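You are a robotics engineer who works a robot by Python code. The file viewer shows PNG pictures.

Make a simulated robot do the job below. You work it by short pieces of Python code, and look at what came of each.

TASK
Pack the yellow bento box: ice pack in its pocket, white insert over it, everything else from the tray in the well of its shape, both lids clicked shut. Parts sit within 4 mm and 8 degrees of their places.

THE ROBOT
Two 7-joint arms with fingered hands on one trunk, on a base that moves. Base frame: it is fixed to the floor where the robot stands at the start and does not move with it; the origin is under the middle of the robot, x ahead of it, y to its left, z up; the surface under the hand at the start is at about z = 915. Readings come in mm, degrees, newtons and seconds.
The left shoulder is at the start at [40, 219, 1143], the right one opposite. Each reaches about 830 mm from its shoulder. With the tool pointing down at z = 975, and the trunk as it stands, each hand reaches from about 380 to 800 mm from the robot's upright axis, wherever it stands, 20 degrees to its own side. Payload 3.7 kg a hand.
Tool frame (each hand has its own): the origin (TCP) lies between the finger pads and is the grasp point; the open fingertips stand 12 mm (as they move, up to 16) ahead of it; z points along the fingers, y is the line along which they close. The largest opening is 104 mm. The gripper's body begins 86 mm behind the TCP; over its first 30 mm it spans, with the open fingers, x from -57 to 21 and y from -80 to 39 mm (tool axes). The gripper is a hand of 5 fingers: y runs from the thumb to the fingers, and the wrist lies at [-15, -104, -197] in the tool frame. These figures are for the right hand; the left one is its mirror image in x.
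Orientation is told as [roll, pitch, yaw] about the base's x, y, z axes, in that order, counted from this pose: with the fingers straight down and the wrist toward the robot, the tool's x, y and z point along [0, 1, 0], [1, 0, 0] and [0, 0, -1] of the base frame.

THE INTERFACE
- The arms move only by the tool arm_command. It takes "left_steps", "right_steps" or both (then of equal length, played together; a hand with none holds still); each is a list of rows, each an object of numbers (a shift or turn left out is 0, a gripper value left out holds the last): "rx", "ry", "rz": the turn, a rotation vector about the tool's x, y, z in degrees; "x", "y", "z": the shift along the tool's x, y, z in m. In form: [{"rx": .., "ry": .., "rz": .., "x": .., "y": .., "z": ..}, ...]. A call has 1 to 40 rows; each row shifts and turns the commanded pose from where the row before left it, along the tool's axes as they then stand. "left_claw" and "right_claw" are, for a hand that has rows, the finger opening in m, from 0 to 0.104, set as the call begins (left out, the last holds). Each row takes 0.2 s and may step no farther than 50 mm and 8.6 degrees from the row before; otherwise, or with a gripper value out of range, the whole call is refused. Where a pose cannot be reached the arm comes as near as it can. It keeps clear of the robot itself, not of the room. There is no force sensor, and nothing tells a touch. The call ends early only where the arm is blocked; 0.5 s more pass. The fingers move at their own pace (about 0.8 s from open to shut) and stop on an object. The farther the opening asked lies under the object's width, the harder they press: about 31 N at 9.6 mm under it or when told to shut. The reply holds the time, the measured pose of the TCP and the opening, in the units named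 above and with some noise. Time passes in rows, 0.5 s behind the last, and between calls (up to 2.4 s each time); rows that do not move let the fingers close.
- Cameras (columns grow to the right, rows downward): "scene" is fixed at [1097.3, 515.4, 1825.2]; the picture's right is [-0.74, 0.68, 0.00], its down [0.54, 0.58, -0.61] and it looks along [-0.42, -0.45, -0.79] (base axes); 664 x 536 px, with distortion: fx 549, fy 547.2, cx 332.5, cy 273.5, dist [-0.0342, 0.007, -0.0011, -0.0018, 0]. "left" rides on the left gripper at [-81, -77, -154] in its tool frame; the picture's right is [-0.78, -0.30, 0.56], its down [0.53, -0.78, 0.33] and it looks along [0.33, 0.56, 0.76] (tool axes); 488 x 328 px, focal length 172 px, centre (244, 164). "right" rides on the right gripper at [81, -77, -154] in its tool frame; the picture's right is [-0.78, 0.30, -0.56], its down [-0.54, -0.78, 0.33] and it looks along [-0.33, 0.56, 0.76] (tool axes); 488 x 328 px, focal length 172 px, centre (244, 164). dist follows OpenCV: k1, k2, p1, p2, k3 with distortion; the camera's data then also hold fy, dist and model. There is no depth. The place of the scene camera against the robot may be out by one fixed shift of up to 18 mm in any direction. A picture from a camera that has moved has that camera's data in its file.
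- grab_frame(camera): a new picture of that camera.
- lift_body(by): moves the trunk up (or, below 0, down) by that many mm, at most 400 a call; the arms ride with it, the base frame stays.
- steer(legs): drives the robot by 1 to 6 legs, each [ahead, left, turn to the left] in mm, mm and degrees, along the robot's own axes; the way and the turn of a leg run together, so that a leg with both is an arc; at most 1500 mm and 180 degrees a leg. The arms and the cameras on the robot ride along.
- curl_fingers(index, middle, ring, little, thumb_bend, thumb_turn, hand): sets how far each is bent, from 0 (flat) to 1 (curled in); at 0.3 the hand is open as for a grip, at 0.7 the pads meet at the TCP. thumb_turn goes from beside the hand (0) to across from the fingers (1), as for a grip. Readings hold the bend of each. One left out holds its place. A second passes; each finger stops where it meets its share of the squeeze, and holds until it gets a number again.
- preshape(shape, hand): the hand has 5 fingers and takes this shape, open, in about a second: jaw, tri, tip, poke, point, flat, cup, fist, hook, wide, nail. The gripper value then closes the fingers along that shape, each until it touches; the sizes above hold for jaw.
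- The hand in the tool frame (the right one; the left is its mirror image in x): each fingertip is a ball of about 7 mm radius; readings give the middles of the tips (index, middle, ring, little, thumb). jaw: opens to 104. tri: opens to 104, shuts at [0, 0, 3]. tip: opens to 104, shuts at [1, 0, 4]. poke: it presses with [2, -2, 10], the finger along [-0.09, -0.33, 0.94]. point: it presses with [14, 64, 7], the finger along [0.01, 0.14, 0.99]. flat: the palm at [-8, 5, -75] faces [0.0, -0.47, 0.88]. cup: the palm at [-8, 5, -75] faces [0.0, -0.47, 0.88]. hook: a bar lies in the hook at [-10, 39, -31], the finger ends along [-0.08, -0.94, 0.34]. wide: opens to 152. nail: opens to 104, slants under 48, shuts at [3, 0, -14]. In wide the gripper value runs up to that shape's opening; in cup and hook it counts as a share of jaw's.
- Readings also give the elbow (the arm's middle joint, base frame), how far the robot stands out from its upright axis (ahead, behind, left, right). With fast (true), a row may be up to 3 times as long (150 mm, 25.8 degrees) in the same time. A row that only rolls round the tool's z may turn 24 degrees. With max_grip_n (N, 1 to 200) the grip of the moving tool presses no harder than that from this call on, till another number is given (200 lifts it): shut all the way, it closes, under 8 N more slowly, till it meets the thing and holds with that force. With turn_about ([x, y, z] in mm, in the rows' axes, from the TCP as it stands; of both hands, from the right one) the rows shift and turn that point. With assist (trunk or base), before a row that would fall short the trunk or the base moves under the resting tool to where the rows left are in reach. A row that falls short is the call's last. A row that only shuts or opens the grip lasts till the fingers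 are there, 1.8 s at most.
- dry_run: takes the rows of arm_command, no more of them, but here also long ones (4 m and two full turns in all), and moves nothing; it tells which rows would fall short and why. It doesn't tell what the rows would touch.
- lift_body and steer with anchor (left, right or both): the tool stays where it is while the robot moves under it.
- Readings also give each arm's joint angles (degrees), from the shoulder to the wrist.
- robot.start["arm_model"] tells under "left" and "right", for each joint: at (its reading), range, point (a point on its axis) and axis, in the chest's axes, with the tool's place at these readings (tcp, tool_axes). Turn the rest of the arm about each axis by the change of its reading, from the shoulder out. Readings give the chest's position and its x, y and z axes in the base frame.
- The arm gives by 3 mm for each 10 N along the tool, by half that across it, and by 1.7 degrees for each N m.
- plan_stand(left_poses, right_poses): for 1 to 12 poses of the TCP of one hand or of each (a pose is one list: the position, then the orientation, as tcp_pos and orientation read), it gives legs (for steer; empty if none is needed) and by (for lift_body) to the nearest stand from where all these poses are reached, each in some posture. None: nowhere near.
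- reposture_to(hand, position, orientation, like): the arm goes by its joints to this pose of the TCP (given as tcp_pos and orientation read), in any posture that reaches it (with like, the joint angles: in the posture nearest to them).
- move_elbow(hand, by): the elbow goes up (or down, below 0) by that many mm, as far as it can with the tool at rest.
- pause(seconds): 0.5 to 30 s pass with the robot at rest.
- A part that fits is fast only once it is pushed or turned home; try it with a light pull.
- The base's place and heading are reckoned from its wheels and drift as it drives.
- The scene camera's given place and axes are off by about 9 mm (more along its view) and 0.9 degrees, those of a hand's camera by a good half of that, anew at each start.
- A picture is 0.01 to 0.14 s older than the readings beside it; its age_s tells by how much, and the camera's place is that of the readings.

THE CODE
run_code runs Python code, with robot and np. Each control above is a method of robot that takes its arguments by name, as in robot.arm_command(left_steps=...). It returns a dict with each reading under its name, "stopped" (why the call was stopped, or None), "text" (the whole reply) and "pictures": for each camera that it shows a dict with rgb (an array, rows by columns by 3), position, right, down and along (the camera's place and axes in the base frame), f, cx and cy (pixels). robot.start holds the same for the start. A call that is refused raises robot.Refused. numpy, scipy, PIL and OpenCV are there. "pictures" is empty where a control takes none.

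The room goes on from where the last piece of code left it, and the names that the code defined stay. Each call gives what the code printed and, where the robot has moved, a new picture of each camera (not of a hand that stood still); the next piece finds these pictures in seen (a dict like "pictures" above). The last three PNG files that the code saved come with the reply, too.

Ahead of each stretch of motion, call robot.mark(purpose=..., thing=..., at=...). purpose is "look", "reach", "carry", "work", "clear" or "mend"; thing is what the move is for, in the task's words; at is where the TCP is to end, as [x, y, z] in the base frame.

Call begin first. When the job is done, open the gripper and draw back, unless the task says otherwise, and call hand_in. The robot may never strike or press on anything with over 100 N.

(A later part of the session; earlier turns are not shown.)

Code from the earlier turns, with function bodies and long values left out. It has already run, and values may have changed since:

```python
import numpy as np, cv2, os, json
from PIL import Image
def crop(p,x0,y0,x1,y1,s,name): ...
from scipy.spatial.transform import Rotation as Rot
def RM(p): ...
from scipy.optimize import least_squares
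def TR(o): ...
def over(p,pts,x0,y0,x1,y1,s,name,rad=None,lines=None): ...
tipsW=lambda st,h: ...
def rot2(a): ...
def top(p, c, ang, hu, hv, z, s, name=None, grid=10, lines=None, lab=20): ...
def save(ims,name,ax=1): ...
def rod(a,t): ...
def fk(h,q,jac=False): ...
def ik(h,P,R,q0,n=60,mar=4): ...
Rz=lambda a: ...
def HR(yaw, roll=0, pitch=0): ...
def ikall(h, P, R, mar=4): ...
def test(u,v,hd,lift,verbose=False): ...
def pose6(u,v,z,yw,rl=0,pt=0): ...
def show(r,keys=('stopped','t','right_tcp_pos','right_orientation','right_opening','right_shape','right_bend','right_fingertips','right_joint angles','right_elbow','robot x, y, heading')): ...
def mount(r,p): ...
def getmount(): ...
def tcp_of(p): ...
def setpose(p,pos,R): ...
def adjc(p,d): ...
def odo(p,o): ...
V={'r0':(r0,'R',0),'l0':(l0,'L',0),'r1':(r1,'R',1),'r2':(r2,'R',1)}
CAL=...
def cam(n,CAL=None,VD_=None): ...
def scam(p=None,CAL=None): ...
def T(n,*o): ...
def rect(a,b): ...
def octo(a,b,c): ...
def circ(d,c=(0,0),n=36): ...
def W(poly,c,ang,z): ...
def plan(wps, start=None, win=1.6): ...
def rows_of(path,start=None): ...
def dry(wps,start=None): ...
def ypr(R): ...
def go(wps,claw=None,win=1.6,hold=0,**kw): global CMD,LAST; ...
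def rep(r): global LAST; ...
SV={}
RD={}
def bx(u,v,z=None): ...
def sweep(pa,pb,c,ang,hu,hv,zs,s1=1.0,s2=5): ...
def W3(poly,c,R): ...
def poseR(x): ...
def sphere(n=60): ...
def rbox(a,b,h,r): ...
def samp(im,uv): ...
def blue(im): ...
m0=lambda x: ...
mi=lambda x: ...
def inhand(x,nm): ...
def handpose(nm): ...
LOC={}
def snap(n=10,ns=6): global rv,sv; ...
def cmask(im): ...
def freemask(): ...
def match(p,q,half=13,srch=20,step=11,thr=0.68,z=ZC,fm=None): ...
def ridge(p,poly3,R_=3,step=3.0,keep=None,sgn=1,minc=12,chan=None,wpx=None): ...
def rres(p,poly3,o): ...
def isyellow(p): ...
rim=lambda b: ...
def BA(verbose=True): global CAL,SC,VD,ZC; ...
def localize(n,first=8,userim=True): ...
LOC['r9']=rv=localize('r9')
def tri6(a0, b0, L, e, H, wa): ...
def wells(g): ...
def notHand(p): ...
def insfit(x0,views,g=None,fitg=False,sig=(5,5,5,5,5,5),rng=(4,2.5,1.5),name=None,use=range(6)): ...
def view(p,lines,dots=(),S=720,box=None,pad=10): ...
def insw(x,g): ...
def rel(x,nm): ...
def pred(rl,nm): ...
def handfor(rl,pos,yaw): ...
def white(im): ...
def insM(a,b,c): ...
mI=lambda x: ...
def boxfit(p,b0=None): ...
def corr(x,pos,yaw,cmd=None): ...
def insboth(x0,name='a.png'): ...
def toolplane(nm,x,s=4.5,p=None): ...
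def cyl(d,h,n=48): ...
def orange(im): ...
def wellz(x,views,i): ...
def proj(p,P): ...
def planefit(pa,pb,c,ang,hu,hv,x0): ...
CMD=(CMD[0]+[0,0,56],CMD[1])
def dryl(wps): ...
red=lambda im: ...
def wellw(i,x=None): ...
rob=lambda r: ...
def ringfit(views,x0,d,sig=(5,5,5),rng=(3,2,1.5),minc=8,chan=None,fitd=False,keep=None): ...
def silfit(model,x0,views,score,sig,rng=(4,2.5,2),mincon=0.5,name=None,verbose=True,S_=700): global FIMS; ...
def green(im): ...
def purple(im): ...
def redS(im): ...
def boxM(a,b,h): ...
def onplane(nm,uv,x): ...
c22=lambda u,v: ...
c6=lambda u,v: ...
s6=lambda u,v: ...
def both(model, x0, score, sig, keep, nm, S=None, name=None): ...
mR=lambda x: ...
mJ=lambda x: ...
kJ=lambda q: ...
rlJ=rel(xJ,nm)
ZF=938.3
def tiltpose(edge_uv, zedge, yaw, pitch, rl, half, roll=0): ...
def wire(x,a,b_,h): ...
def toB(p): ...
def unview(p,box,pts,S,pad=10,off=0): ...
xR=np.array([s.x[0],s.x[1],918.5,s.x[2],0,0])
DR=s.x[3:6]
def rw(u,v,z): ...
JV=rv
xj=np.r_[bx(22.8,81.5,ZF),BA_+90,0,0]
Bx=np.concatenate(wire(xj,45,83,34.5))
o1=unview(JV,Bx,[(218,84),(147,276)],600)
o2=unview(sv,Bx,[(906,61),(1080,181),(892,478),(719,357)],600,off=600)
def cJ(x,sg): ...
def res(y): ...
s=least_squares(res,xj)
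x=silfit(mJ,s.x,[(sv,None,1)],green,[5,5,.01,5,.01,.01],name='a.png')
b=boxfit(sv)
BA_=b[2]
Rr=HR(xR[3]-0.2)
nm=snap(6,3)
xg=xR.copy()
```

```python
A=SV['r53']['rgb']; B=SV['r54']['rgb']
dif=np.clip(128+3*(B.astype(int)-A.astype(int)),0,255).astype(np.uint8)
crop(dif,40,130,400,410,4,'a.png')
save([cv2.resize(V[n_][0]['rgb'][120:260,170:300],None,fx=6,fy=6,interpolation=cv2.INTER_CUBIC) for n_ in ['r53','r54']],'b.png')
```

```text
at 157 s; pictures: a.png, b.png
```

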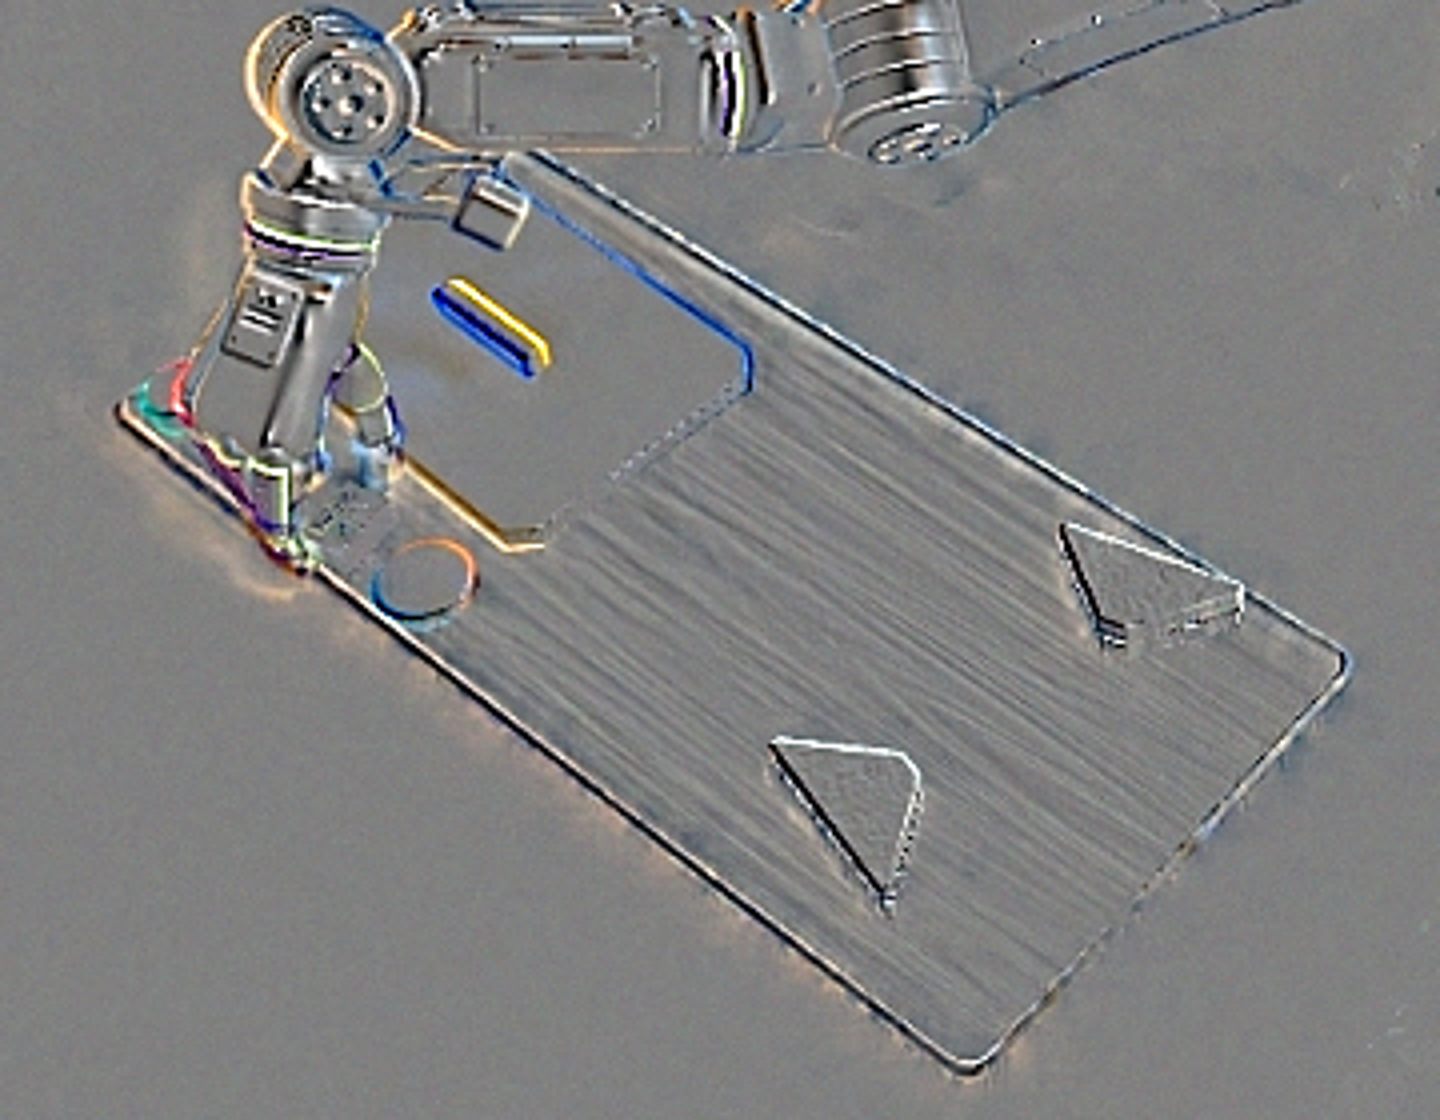

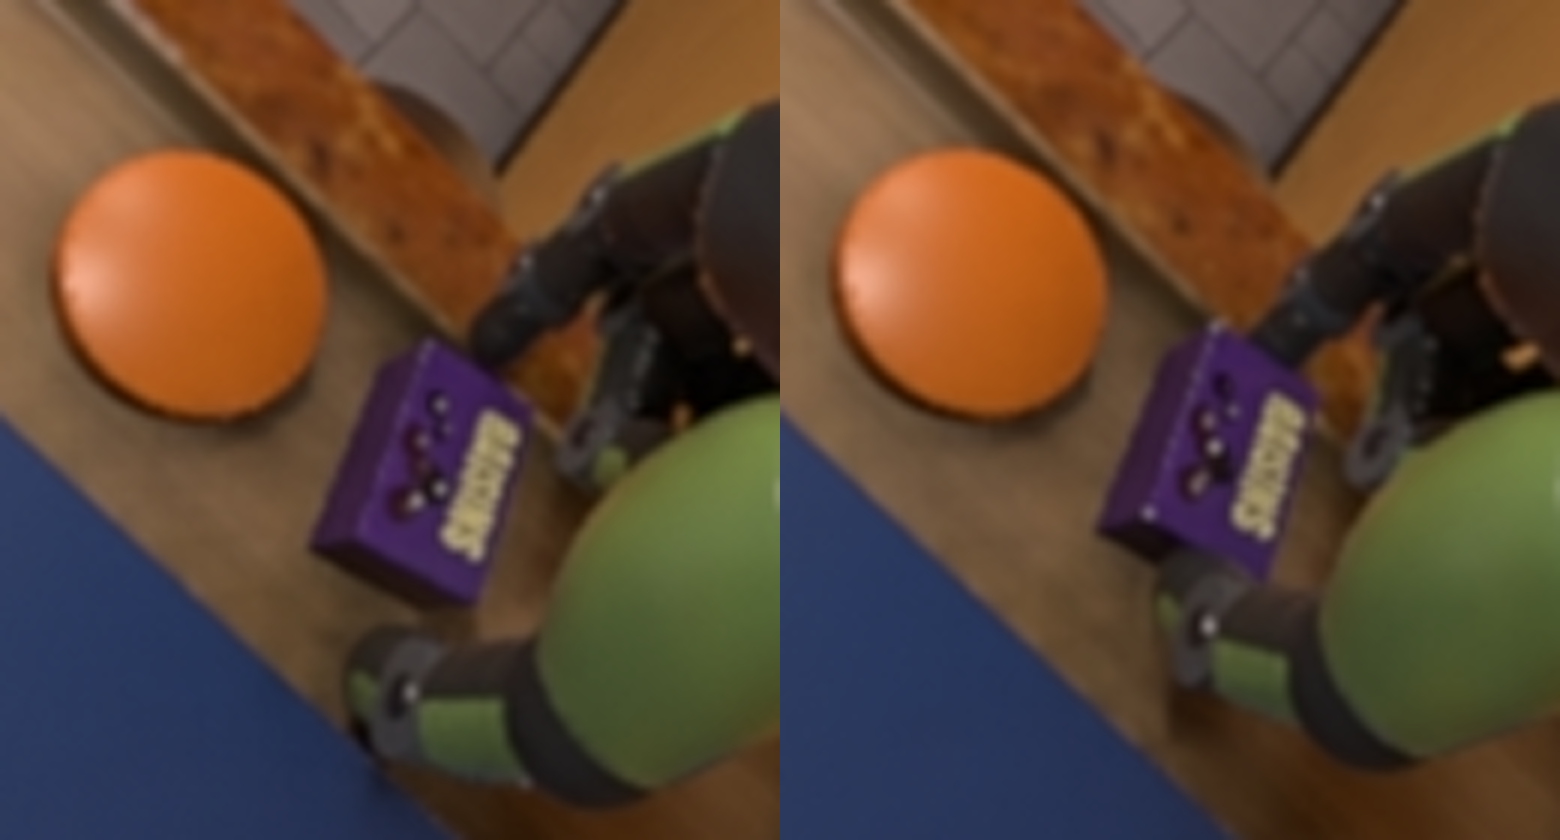

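```python
robot.mark(purpose='carry',thing='raisins',at=[float(v) for v in bx(-50,74,968)])
go([(CMD[0]+[0,0,20],Rr,6)])
nm=snap(8,4)
xg=xR.copy(); P,R=handpose(nm); xg[:2]=P[:2]+rot2(xR[3])@[2,0]; xg[2]=P[2]-20.3
save([view(rv,wire(xg,*DR),S=600,pad=20),view(sv,wire(xg+[-3,-2,0,0,0,0],*DR),S=600,pad=20)],'a.png')
save([cv2.resize(V[n_][0]['rgb'][150:240,200:290],None,fx=8,fy=8,interpolation=cv2.INTER_CUBIC) for n_ in ['r54',nm]],'b.png')
```

```text
t 158.1 tcp [ 918.3 -303.   954.8] err [ 1.72  0.46 -3.  ] ypr [21.6 -0.1 -0.2] rot err [0.02 0.22 0.  ] open 40.0
  q [-31.1, 54.6, 92.1, 60.8, 53.7, -82.3, -34.4] elbow [560.6, -271.9, 1055.7] 
  bend [0.52, 1.0, 1.0, 1.0, 0.58, 1.0] tips [[-0.4, 29.9, 4.4], [-9.4, -1.3, -59.8], [-24.8, -5.2, -65.3], [-36.5, -5.6, -70.6], [1.1, -22.0, 2.0]]
r55 tex 0  rim 0  d [0. 0. 0. 0. 0. 0.]
r55 tcp in map [ 918.63 -303.89  954.49] err [ 2.05 -0.43 -3.31] rot [-0.09  0.13 -0.01]
at 158 s; pictures: scene, right, a.png, b.png
```

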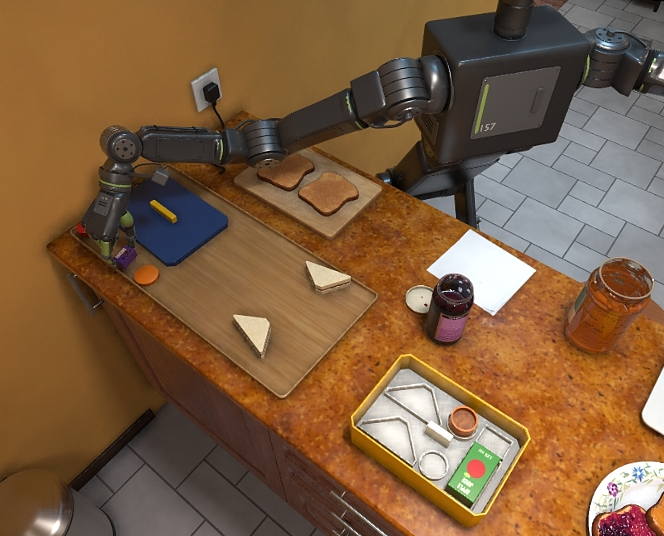

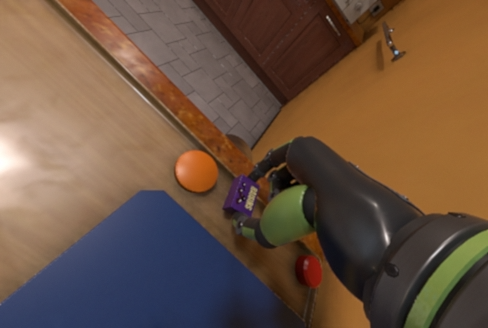

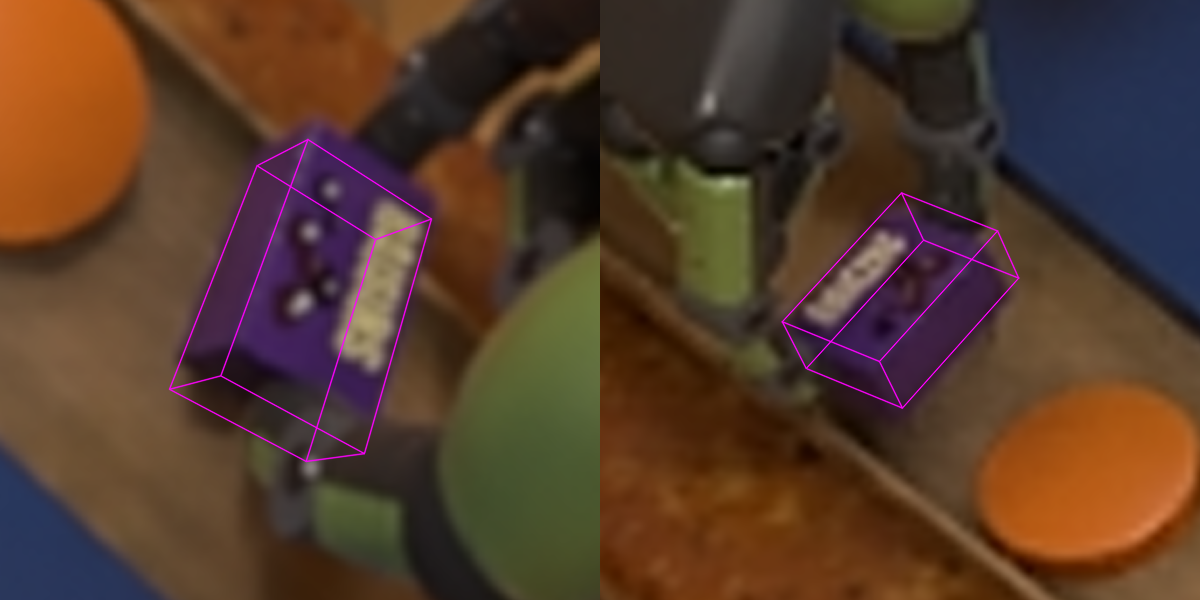

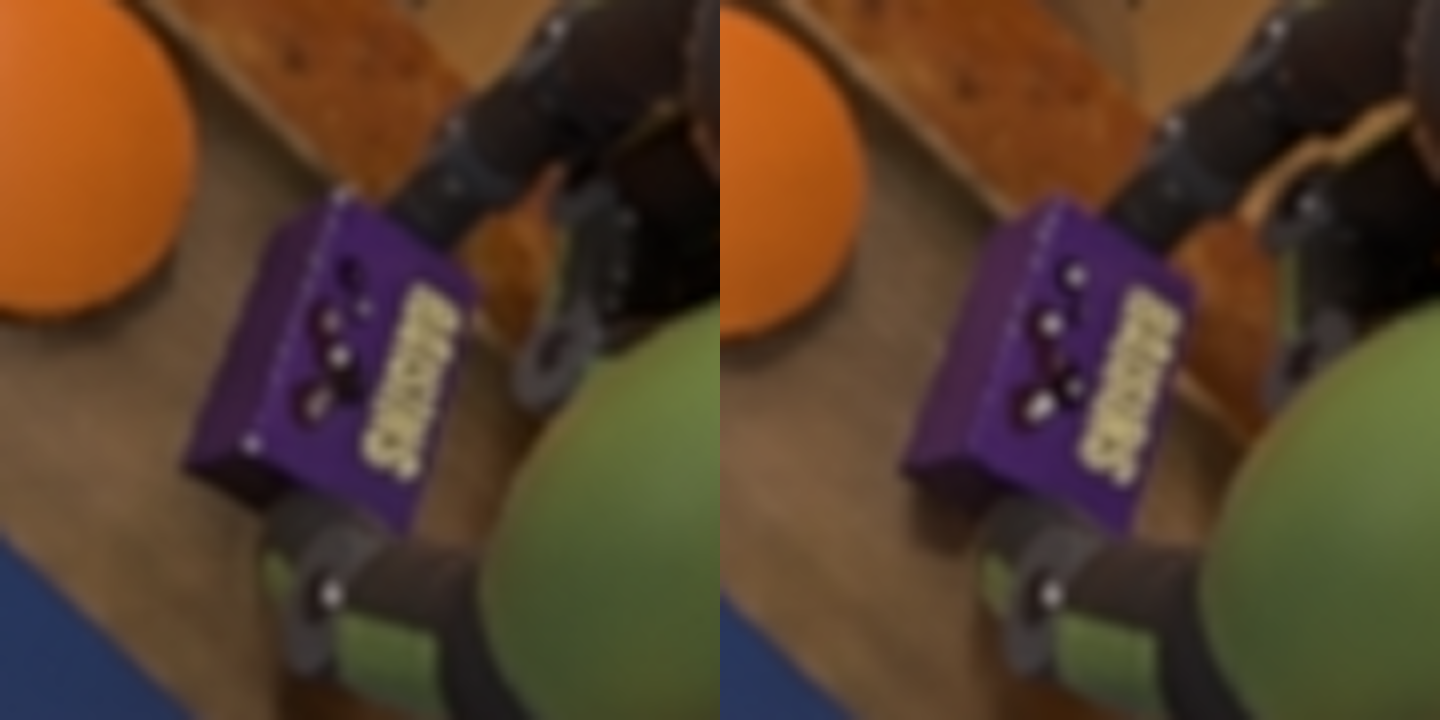

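```python
o1=(np.array([(1060,192),(1198,280),(1128,540),(970,455),(900,470),(990,243)])-[720,0]+.5)/8-.5+[200,150]
sg1=[(1,1,1),(1,-1,1),(-1,-1,1),(-1,1,1),(-1,1,0),(1,1,0)]
def cR(x,sg,D): return (np.array(sg)*[D[0]/2,D[1]/2,D[2]])@poseR(x).T+x[:3]
def res(y): return np.r_[(proj(rv,cR(y[:6],sg1,[42.5,27.6,y[6]]))-o1).ravel(),(y[6]-18)/4,(y[2]+y[6]-(xg[2]+18))/4]
s=least_squares(res,np.r_[xg,18]); print(s.x,np.abs(s.fun).mean())
rlR=rel(s.x[:6],nm); print(rlR[0],rlR[0]+rlR[1]@[0,0,s.x[6]],Rot.from_matrix(TR([0,0,0])@rlR[1]).as_euler('xyz',degrees=True))
save([view(rv,wire(s.x[:6],42.5,27.6,s.x[6]),S=600),view(sv,wire(s.x[:6]+[-3,-2,0,0,0,0],42.5,27.6,s.x[6]),S=600)],'a.png')
```

```text
[ 925.53 -302.5   930.31   21.51   -0.84    2.41   19.9 ] 0.36334503727570405
[-1.23  6.99 24.15] [-0.95  7.77  4.27] [-0.81  2.26 -0.07]
at 158 s; pictures: a.png
```

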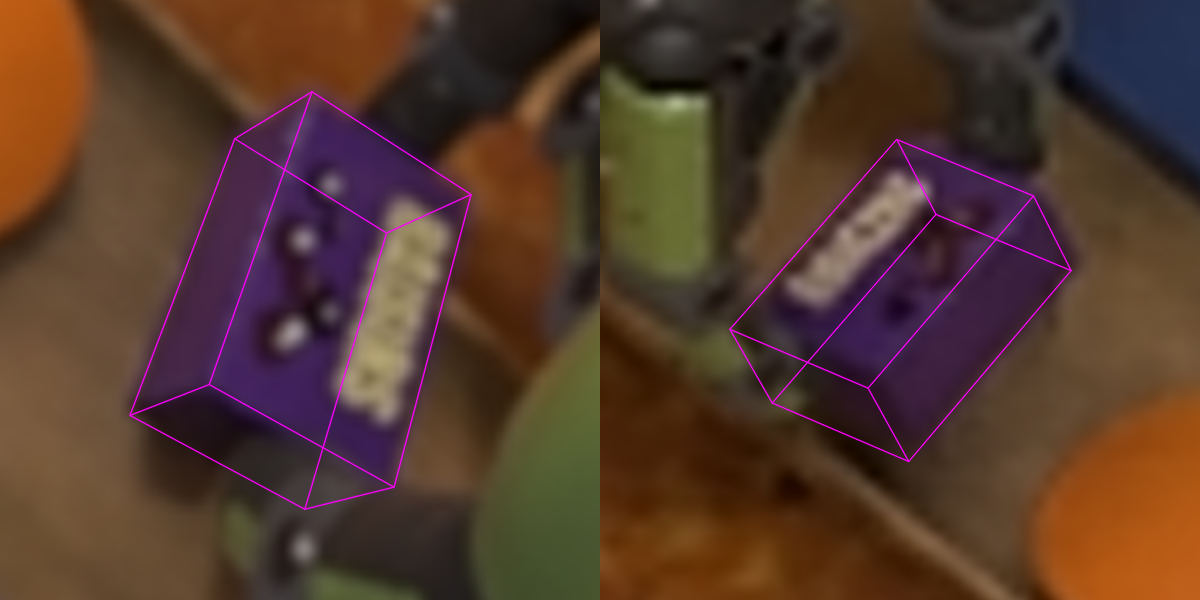

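```python
P,R=handpose(nm)
def res(y):
    t=R.T@(y[:3]+poseR(y)@[0,0,y[6]]-P)
    return np.r_[(proj(rv,cR(y[:6],sg1,[y[7],y[8],y[6]]))-o1).ravel(),(y[6]-19)/4,(t[1]-4)/.3]
s=least_squares(res,np.r_[xg,18,42,27]); print(s.x,np.abs(s.fun).mean())
rlR=rel(s.x[:6],nm); DR=s.x[[7,8,6]]; print(rlR[0],rlR[0]+rlR[1]@[0,0,s.x[6]],Rot.from_matrix(TR([0,0,0])@rlR[1]).as_euler('xyz',degrees=True))
PR,RR=tiltpose((-50.3,59.8),ZF+4,BA_+90,13,rlR,21); print(PR)
wps=[(CMD[0]+[-3,12,40],Rr,16),([890,-180,1015],HR(30),34),([800,130,1025],HR(65,0,6),40),(PR+[6,-40,65],RR,36),(PR+[-2,0,26],RR,16)]
dry(wps+[(PR,RR,10)])
```

```text
[ 921.42 -300.26  937.     22.25   -1.45    0.25   20.28   39.75   25.7 ] 0.2723445952425031
[ 2.37  3.97 17.47] [ 2.87  4.   -2.8 ] [-1.41  0.09  0.67]
[685.84 457.09 963.15]
31 rows; every row is in reach
right fingertips at the last pose, as now bent (base frame): [[682.0, 487.0, 963.0], [698.0, 444.0, 1017.0], [714.0, 442.0, 1022.0], [726.0, 443.0, 1028.0], [690.0, 437.0, 953.0]]
at 158 s; pictures: scene
```

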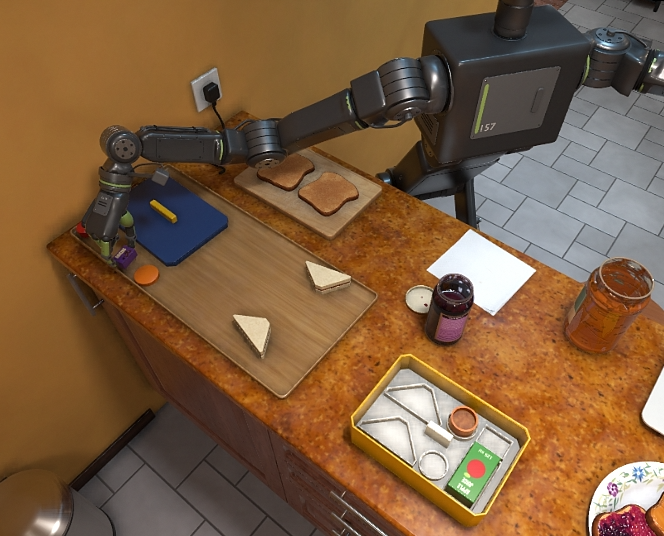

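```python
RR=HR(BA_+90-0.5,0,3); PR=bx(-50.3,81,953)-RR@np.array([1.5,4.8,18.5]); print(PR)
robot.mark(purpose='carry',thing='raisins',at=[float(v) for v in PR])
wps=[(CMD[0]+[-3,12,40],Rr,16),([890,-180,1015],HR(30),34),([800,130,1025],HR(65,0,2),40),(PR+[8,-40,62],RR,36),(PR+[-2,0,22],RR,16)]
dry(wps+[(PR,RR,10)])
go(wps)
nm=snap(); xp=pred(rlR,nm); print(xp,toB(xp[:3]))
save([view(rv,wire(xp,*DR)+[wellw(5)],S=700),view(sv,wire(xp,*DR)+[wellw(5)],S=700)],'a.png')
```

```text
[684.5  459.68 971.22]
31 rows; every row is in reach
right fingertips at the last pose, as now bent (base frame): [[681.0, 490.0, 966.0], [695.0, 457.0, 1027.0], [711.0, 456.0, 1033.0], [723.0, 457.0, 1039.0], [689.0, 439.0, 965.0]]
t 165.0 tcp [683.8 460.9 991.2] err [ 1.3   1.22 -2.02] ypr [98.3  0.1  2.9] rot err [-0.08 -0.11 -0.2 ] open 39.7
  q [61.6, 30.1, -29.8, 63.6, 61.1, -76.7, -24.5] elbow [616.1, 87.8, 1083.8] 
  bend [0.52, 1.0, 1.0, 1.0, 0.58, 1.0] tips [[-0.4, 29.9, 4.4], [-9.4, -1.3, -59.8], [-24.8, -5.2, -65.3], [-36.5, -5.6, -70.6], [1.1, -22.0, 2.0]]
r56 tex 394 0.13 rim 98 0.14 d [-0.15  2.07  0.38  0.07 -0.07  0.11]
r56 tcp in map [684.94 458.71 990.84] err [ 2.44 -0.98 -2.38] rot [-0.08 -0.05 -0.24]
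[681.91 463.17 973.59  98.92  -1.49  -2.82] [-50.86  79.08]
at 165 s; pictures: scene, right, a.png
```

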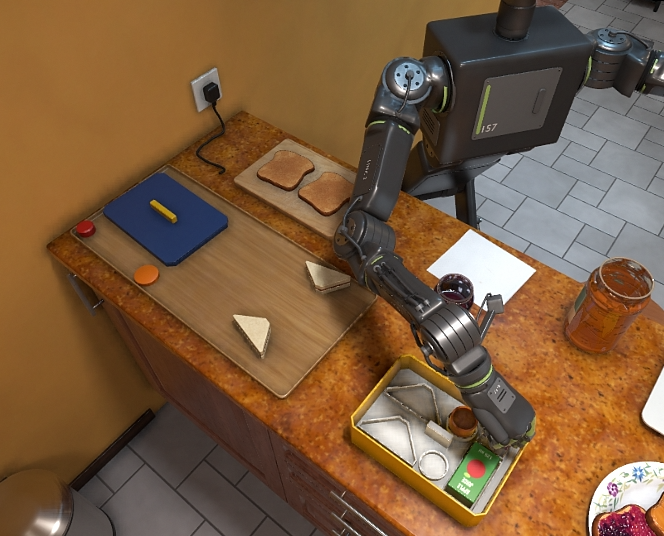

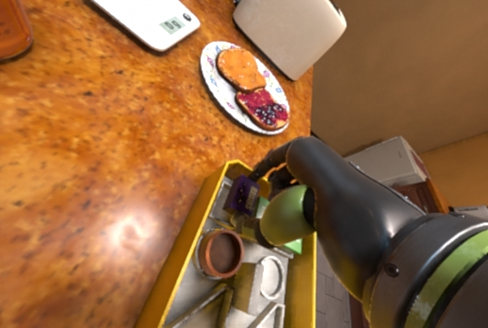

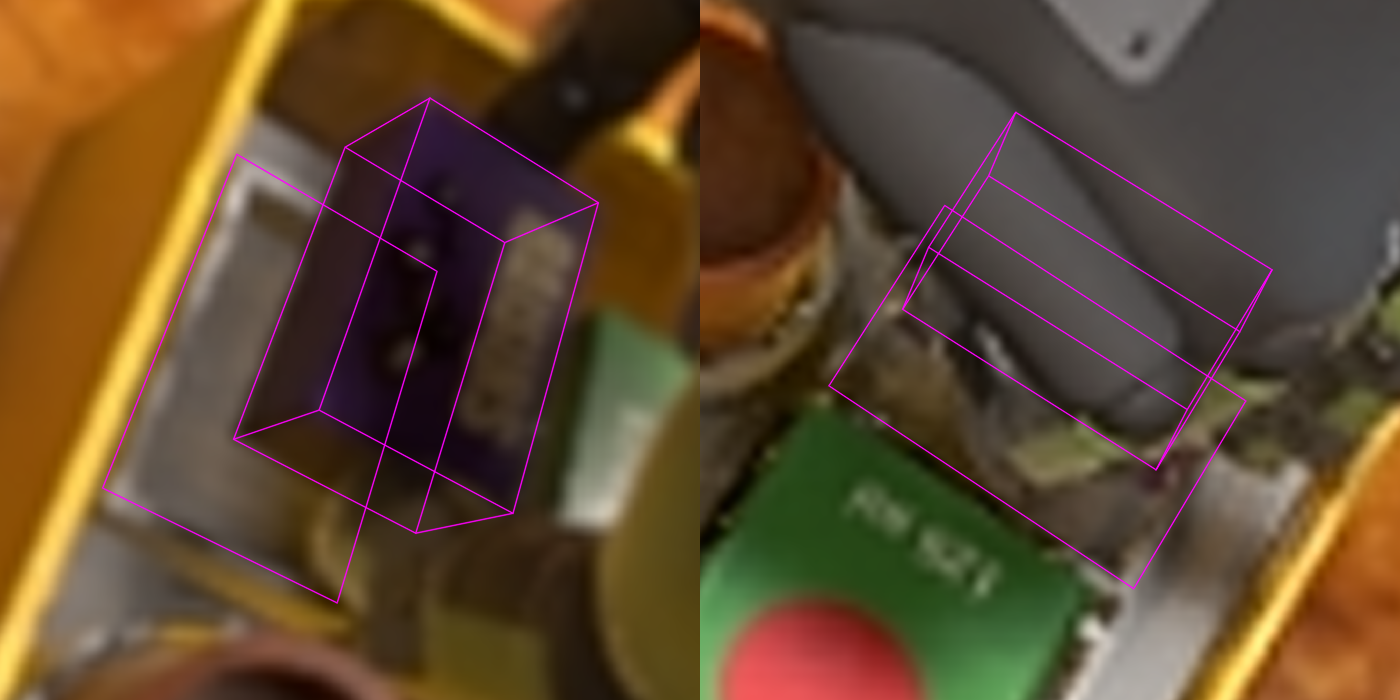

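```python
c53=(np.array([(430,338),(537,410),(472,608),(358,540),(309,548),(376,375)])+.5)/6-.5+[170,120]
c54=(np.array([(345,186),(482,277),(411,535),(250,445),(183,468),(275,232)])+.5)/8-.5+[200,150]
def res(y):
    D=y[:3]; a=np.r_[y[3:5],918.5,y[5],0,0]; c=np.r_[y[6:8],918.5,y[8],0,0]
    return np.r_[(proj(LOC['r53'],cR(a,sg1,D))-c53).ravel(),(proj(LOC['r54'],cR(c,sg1,D))-c54).ravel()]
s=least_squares(res,[42,27,19,923,-300,21.8,921,-301,21.8]); print(s.x,np.abs(s.fun).mean())
x54=np.r_[s.x[6:8],918.5,s.x[8],0,0]; print('rel54',rel(x54,'r54')[0], RD['r54']['right_fingertips'])
D2=s.x[:3]
def res(y): return np.r_[(proj(LOC['r55'],cR(y,sg1,D2))-o1).ravel(),y[4:6]/3]
s=least_squares(res,xg); print(s.x,np.abs(s.fun).mean()); r2=rel(s.x,'r55'); print(r2[0],r2[0]+r2[1]@[0,0,D2[2]])
# same check for the juice: where its middle sat against the tips
print(rlJ[0],RD['r47']['right_fingertips'])
print(V['r53'][0]['position'],LOC['r53']['position'],LOC['r54']['position'],V['r54'][0]['position'])
```

```text
[  40.84   26.46   20.01  920.84 -298.74   21.17  923.46 -298.64   21.82] 0.35665821400431713
rel54 [ 0.95  6.44 20.32] [[0.3, 30.9, 3.5], [-9.3, -4.5, -52.1], [-25.6, -7.2, -60.1], [-36.1, -7.4, -66.6], [1.1, -22.0, 2.0]]
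[ 923.67 -301.22  933.49   22.28   -0.59    0.59] 0.2744482180546135
[ 0.65  5.71 20.96] [0.84 5.86 0.95]
[-0.53 -1.34 28.5 ] [[8.4, 26.6, 4.4], [-9.1, 26.9, 4.1], [-24.9, -7.6, -57.1], [-36.4, -8.1, -64.2], [-0.5, -29.1, 3.4]]
[ 819.4 -253.5 1093.5] [ 818.65 -249.35 1095.61] [ 814.74 -250.55 1094.9 ] [ 815.5 -254.7 1092.8]
at 165 s; pictures: none, as the robot has not moved
```

```python
DR=D2; rlR=(np.array([1.1,5.1,20.2]),r2[1])
w5=wellw(5)
save([view(p,[w5],S=480,pad=6) for p in [LOC['r49'],LOC['r50'],LOC['r56'],SV['r52']]],'a.png')
ims=[top(p,bx(-50.3,80.6),BA_,30,35,948.7,7,grid=10,lab=10) for p in [LOC['r49'],LOC['r50'],LOC['r56'],SV['r52']]]
save(ims,'b.png')
```

```text
at 165 s; pictures: a.png, b.png
```

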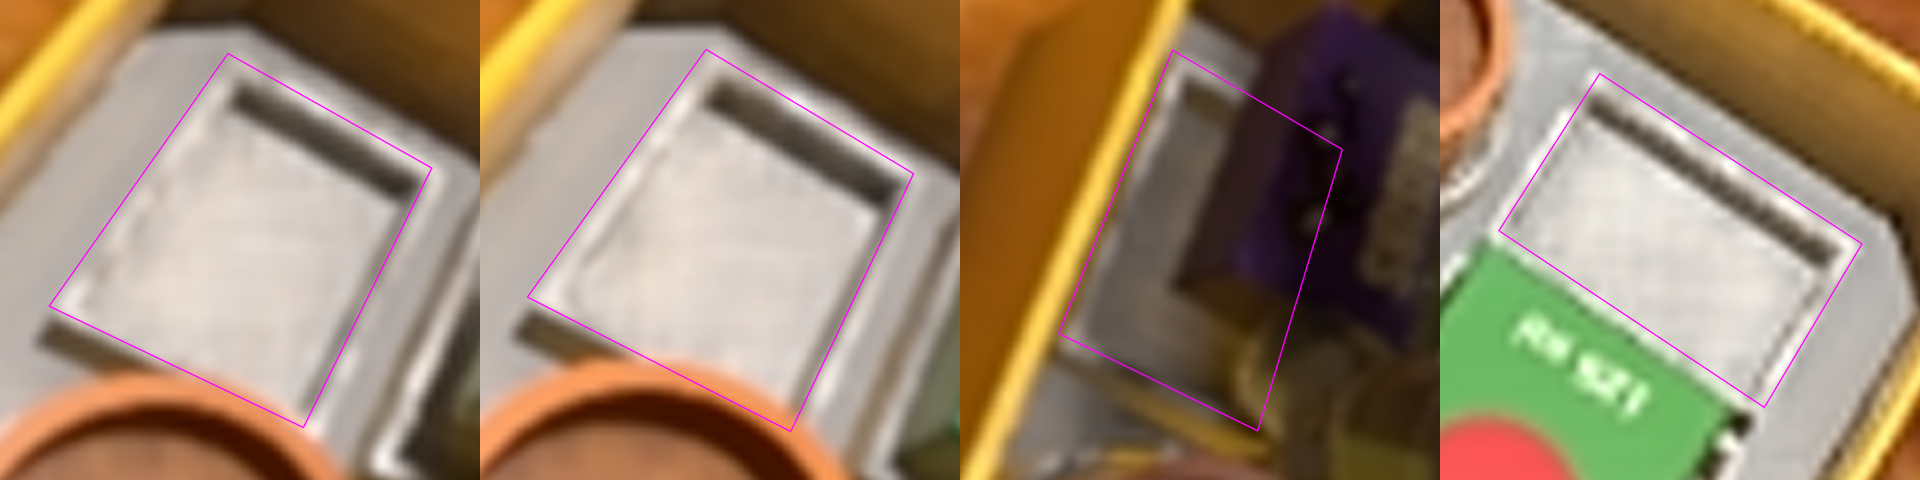

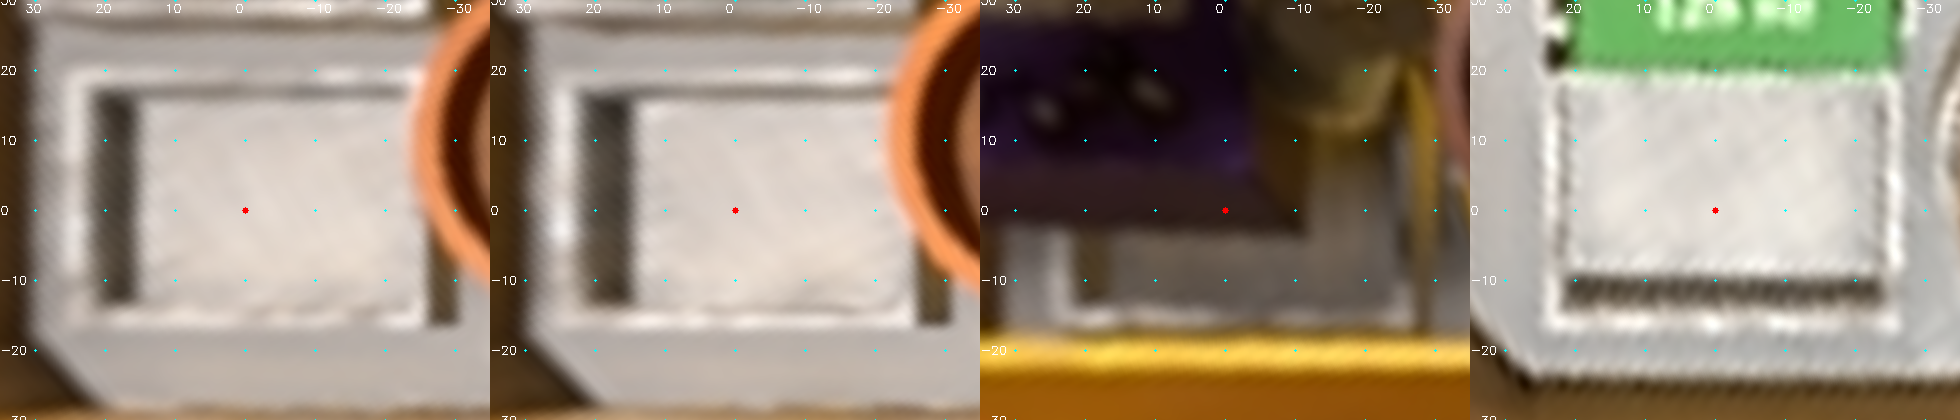

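```python
xp=pred(rlR,nm); print(xp,toB(xp[:3]))
tgt=bx(-48.3,80.2,953.0); d=tgt-xp[:3]; print(d)
R1=Rz(BA_+90-xp[3])@CMD[1]; P1=CMD[0]+d
go([(CMD[0]+[d[0],d[1],-6],R1,6),(P1,R1,6)])
nm=snap(); xp=pred(rlR,nm); print(xp,toB(xp[:3]))
w5=W(rect(31.3,45.7),bx(-48.3,79.8),BA_,948.7)
save([view(rv,wire(xp,*DR)+[w5],S=700,pad=25),view(rv,[],S=700,pad=25,box=np.concatenate(wire(xp,*DR)+[w5]))],'a.png')
```

```text
[682.98 464.61 970.93  98.95  -0.63  -2.47] [-49.58  80.33]
[  1.28   0.07 -17.93]
t 166.2 tcp [684.8 459.5 973.5] err [ 1.02 -0.26 -1.8 ] ypr [98.3  0.1  3. ] rot err [ 0.01 -0.1  -0.24] open 39.4
  q [59.9, 29.9, -29.7, 62.9, 61.0, -74.8, -25.6] elbow [613.0, 83.5, 1075.9] 
  bend [0.52, 1.0, 1.0, 1.0, 0.58, 1.0] tips [[-0.4, 29.9, 4.4], [-9.4, -1.3, -59.8], [-24.8, -4.3, -64.7], [-36.5, -5.6, -70.6], [-0.2, -22.7, 2.6]]
r57 tex 369 0.13 rim 77 0.16 d [ 0.99  1.18  0.22  0.06 -0.    0.07]
r57 tcp in map [685.79 458.95 973.39] err [ 2.01 -0.81 -1.91] rot [-0.01 -0.07 -0.25]
[683.84 464.87 953.48  98.98  -0.66  -2.54] [-48.69  80.45]
at 166 s; pictures: scene, right, a.png
```

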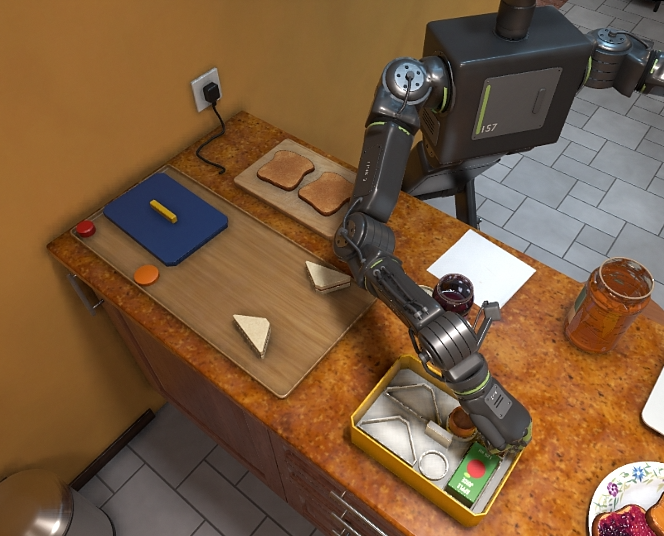

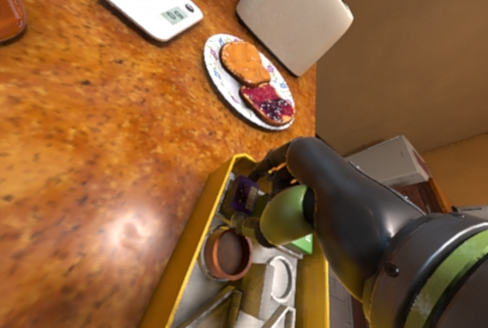

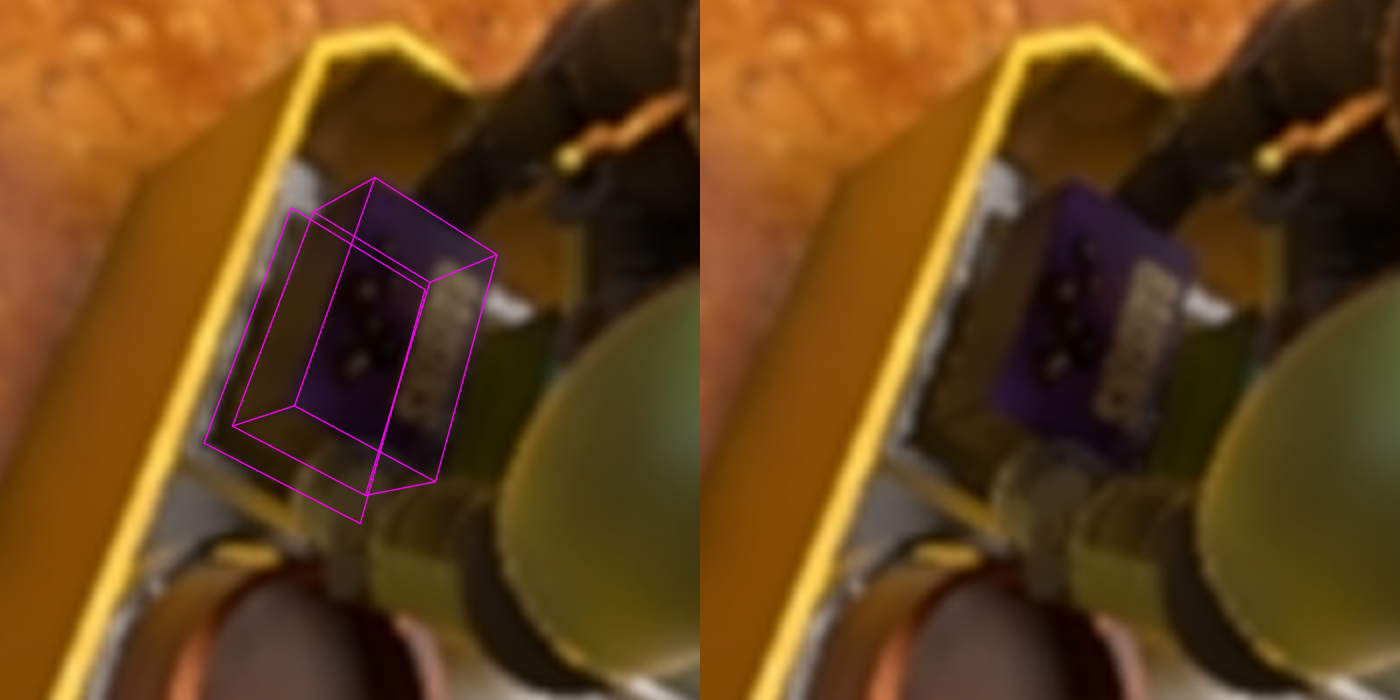

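```python
robot.mark(purpose='clear',thing='raisins',at=[float(v) for v in CMD[0]+[0,0,50]])
r=robot.curl_fingers(index=0.495,thumb_bend=0.56,hand='right'); rep(r)
nm=snap(); xp=np.r_[bx(-48.3,79.8,ZF),BA_+90,0,0]
save([view(rv,wire(xp,*DR)+[w5],S=700,pad=25),view(rv,[],S=700,pad=25,box=np.concatenate(wire(xp,*DR)+[w5]))],'a.png')
```

```text
t 167.6 tcp [685.1 459.8 973.8] err [ 1.32  0.04 -1.5 ] ypr [98.6  0.1  3. ] rot err [ 0.01 -0.1   0.06] open 41.3
  q [60.1, 29.8, -29.7, 62.5, 61.3, -74.8, -26.2] elbow [610.7, 85.7, 1074.4] 
  bend [0.5, 1.0, 1.0, 1.0, 0.58, 1.0] tips [[0.7, 31.7, 4.6], [-9.4, -1.3, -59.8], [-24.8, -4.3, -64.7], [-36.5, -5.6, -70.6], [0.3, -23.8, 2.9]]
r58 tex 370 0.13 rim 76 0.15 d [ 0.13  1.99 -0.37 -0.03 -0.04  0.12]
r58 tcp in map [686.29 459.12 973.68] err [ 2.51 -0.63 -1.62] rot [ 0.03 -0.07  0.01]
at 168 s; pictures: scene, a.png
```

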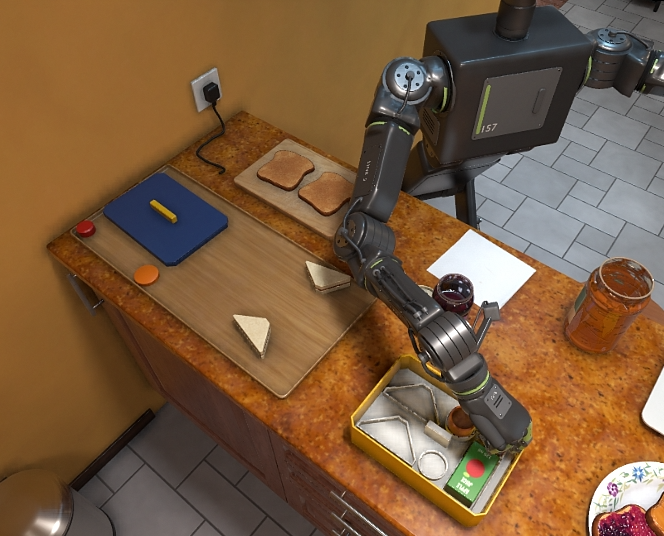

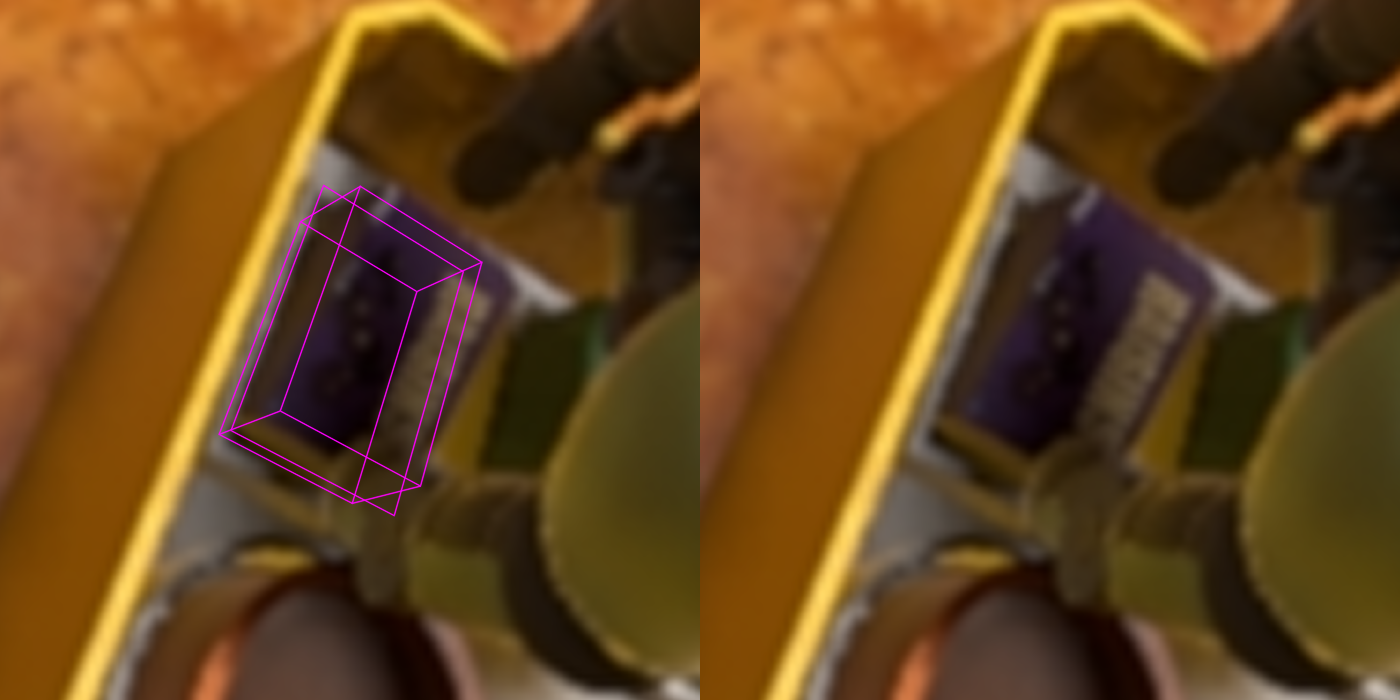

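```python
Bx=np.concatenate(wire(xp,*DR)+[w5])
im=view(rv,[],S=1000,pad=8,box=Bx); im=(255*(im/255.)**0.55).astype(np.uint8); Image.fromarray(im).save('a.png')
crop(sv,440,380,540,480,9,'b.png')
```

```text
at 168 s; pictures: a.png, b.png
```

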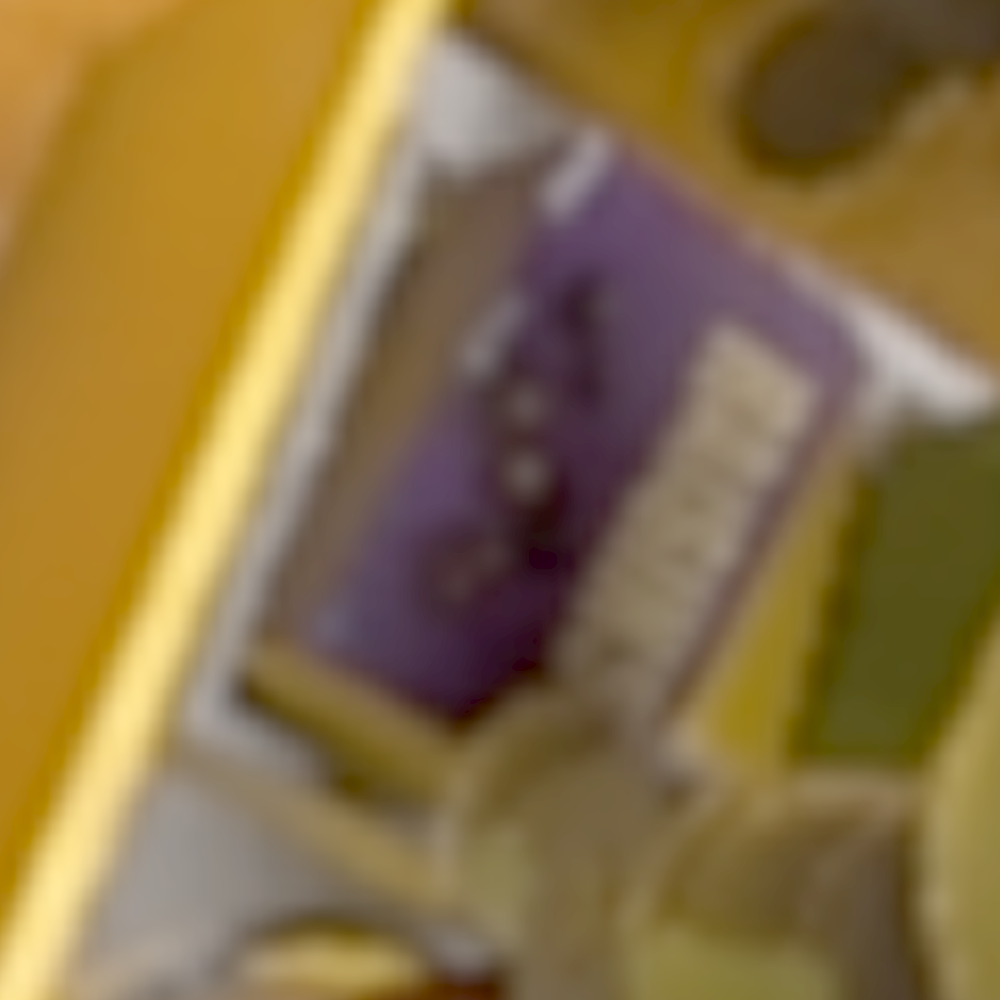

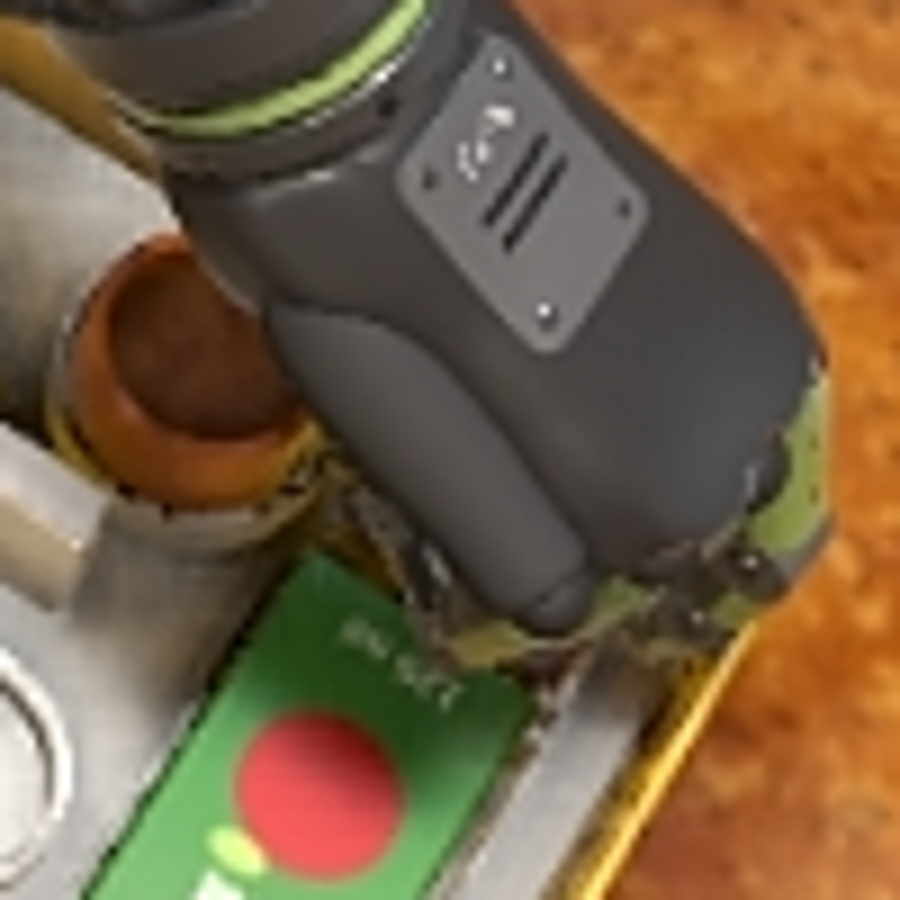

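```python
o=unview(rv,Bx,[(598,122),(875,335),(298,645),(245,680),(445,190)],1000,pad=8)
sg=[(1,1,1),(1,-1,1),(-1,1,1),(-1,1,0),(1,1,0)]; wt=np.array([1,1,1,.7,.3])[:,None]
oe=unview(rv,Bx,[(450,730),(690,690)],1000,pad=8)  # points on the near top edge and on the right top edge
def ptline(q,a,b_): n=np.array([b_[1]-a[1],a[0]-b_[0]]); return (q-a)@n/np.linalg.norm(n)
def res(y):
    r=((proj(rv,cR(y,sg,DR))-o)*wt).ravel()
    c=proj(rv,cR(y,[(-1,1,1),(-1,-1,1),(1,-1,1)],DR)); zb=cR(y,[(-1,1,0),(-1,-1,0)],DR)[:,2]
    return np.r_[r,ptline(oe[0],c[0],c[1]),ptline(oe[1],c[1],c[2]),(zb.min()-ZF)/1.0]
s=least_squares(res,np.r_[bx(-48,81,943),BA_+90,0,-12]); y=s.x; print(y,toB(y[:3]),np.abs(s.fun).mean())
C=cR(y,[(1,1,0),(1,-1,0),(-1,-1,0),(-1,1,0),(1,1,1),(1,-1,1),(-1,-1,1),(-1,1,1)],DR); print(np.c_[toB(C),C[:,2]].round(1))
T=handpose(nm); tips=T[0]+np.array(LAST['right_fingertips'])@T[1].T; print(np.c_[toB(tips),tips[:,2]].round(1))
save([view(rv,wire(y,*DR)+[w5],S=700,pad=8)],'a.png')
```

```text
[686.63 465.01 944.5   93.71  -8.28 -12.19] [-45.91  80.15] 0.4651017977206108
[[-57.1 101.6 946.9]
 [-31.1  98.4 950.7]
 [-34.7  58.7 942. ]
 [-60.7  61.9 938.3]
 [-60.3  97.7 966.3]
 [-34.3  94.5 970. ]
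 [-38.   54.8 961.4]
 [-64.   58.  957.7]]
[[ -47.6  106.3  970.8]
 [ -37.9   69.9 1033.3]
 [ -22.5   66.5 1038.1]
 [ -10.8   64.8 1043.9]
 [ -47.7   50.8  969.5]]
at 168 s; pictures: a.png
```

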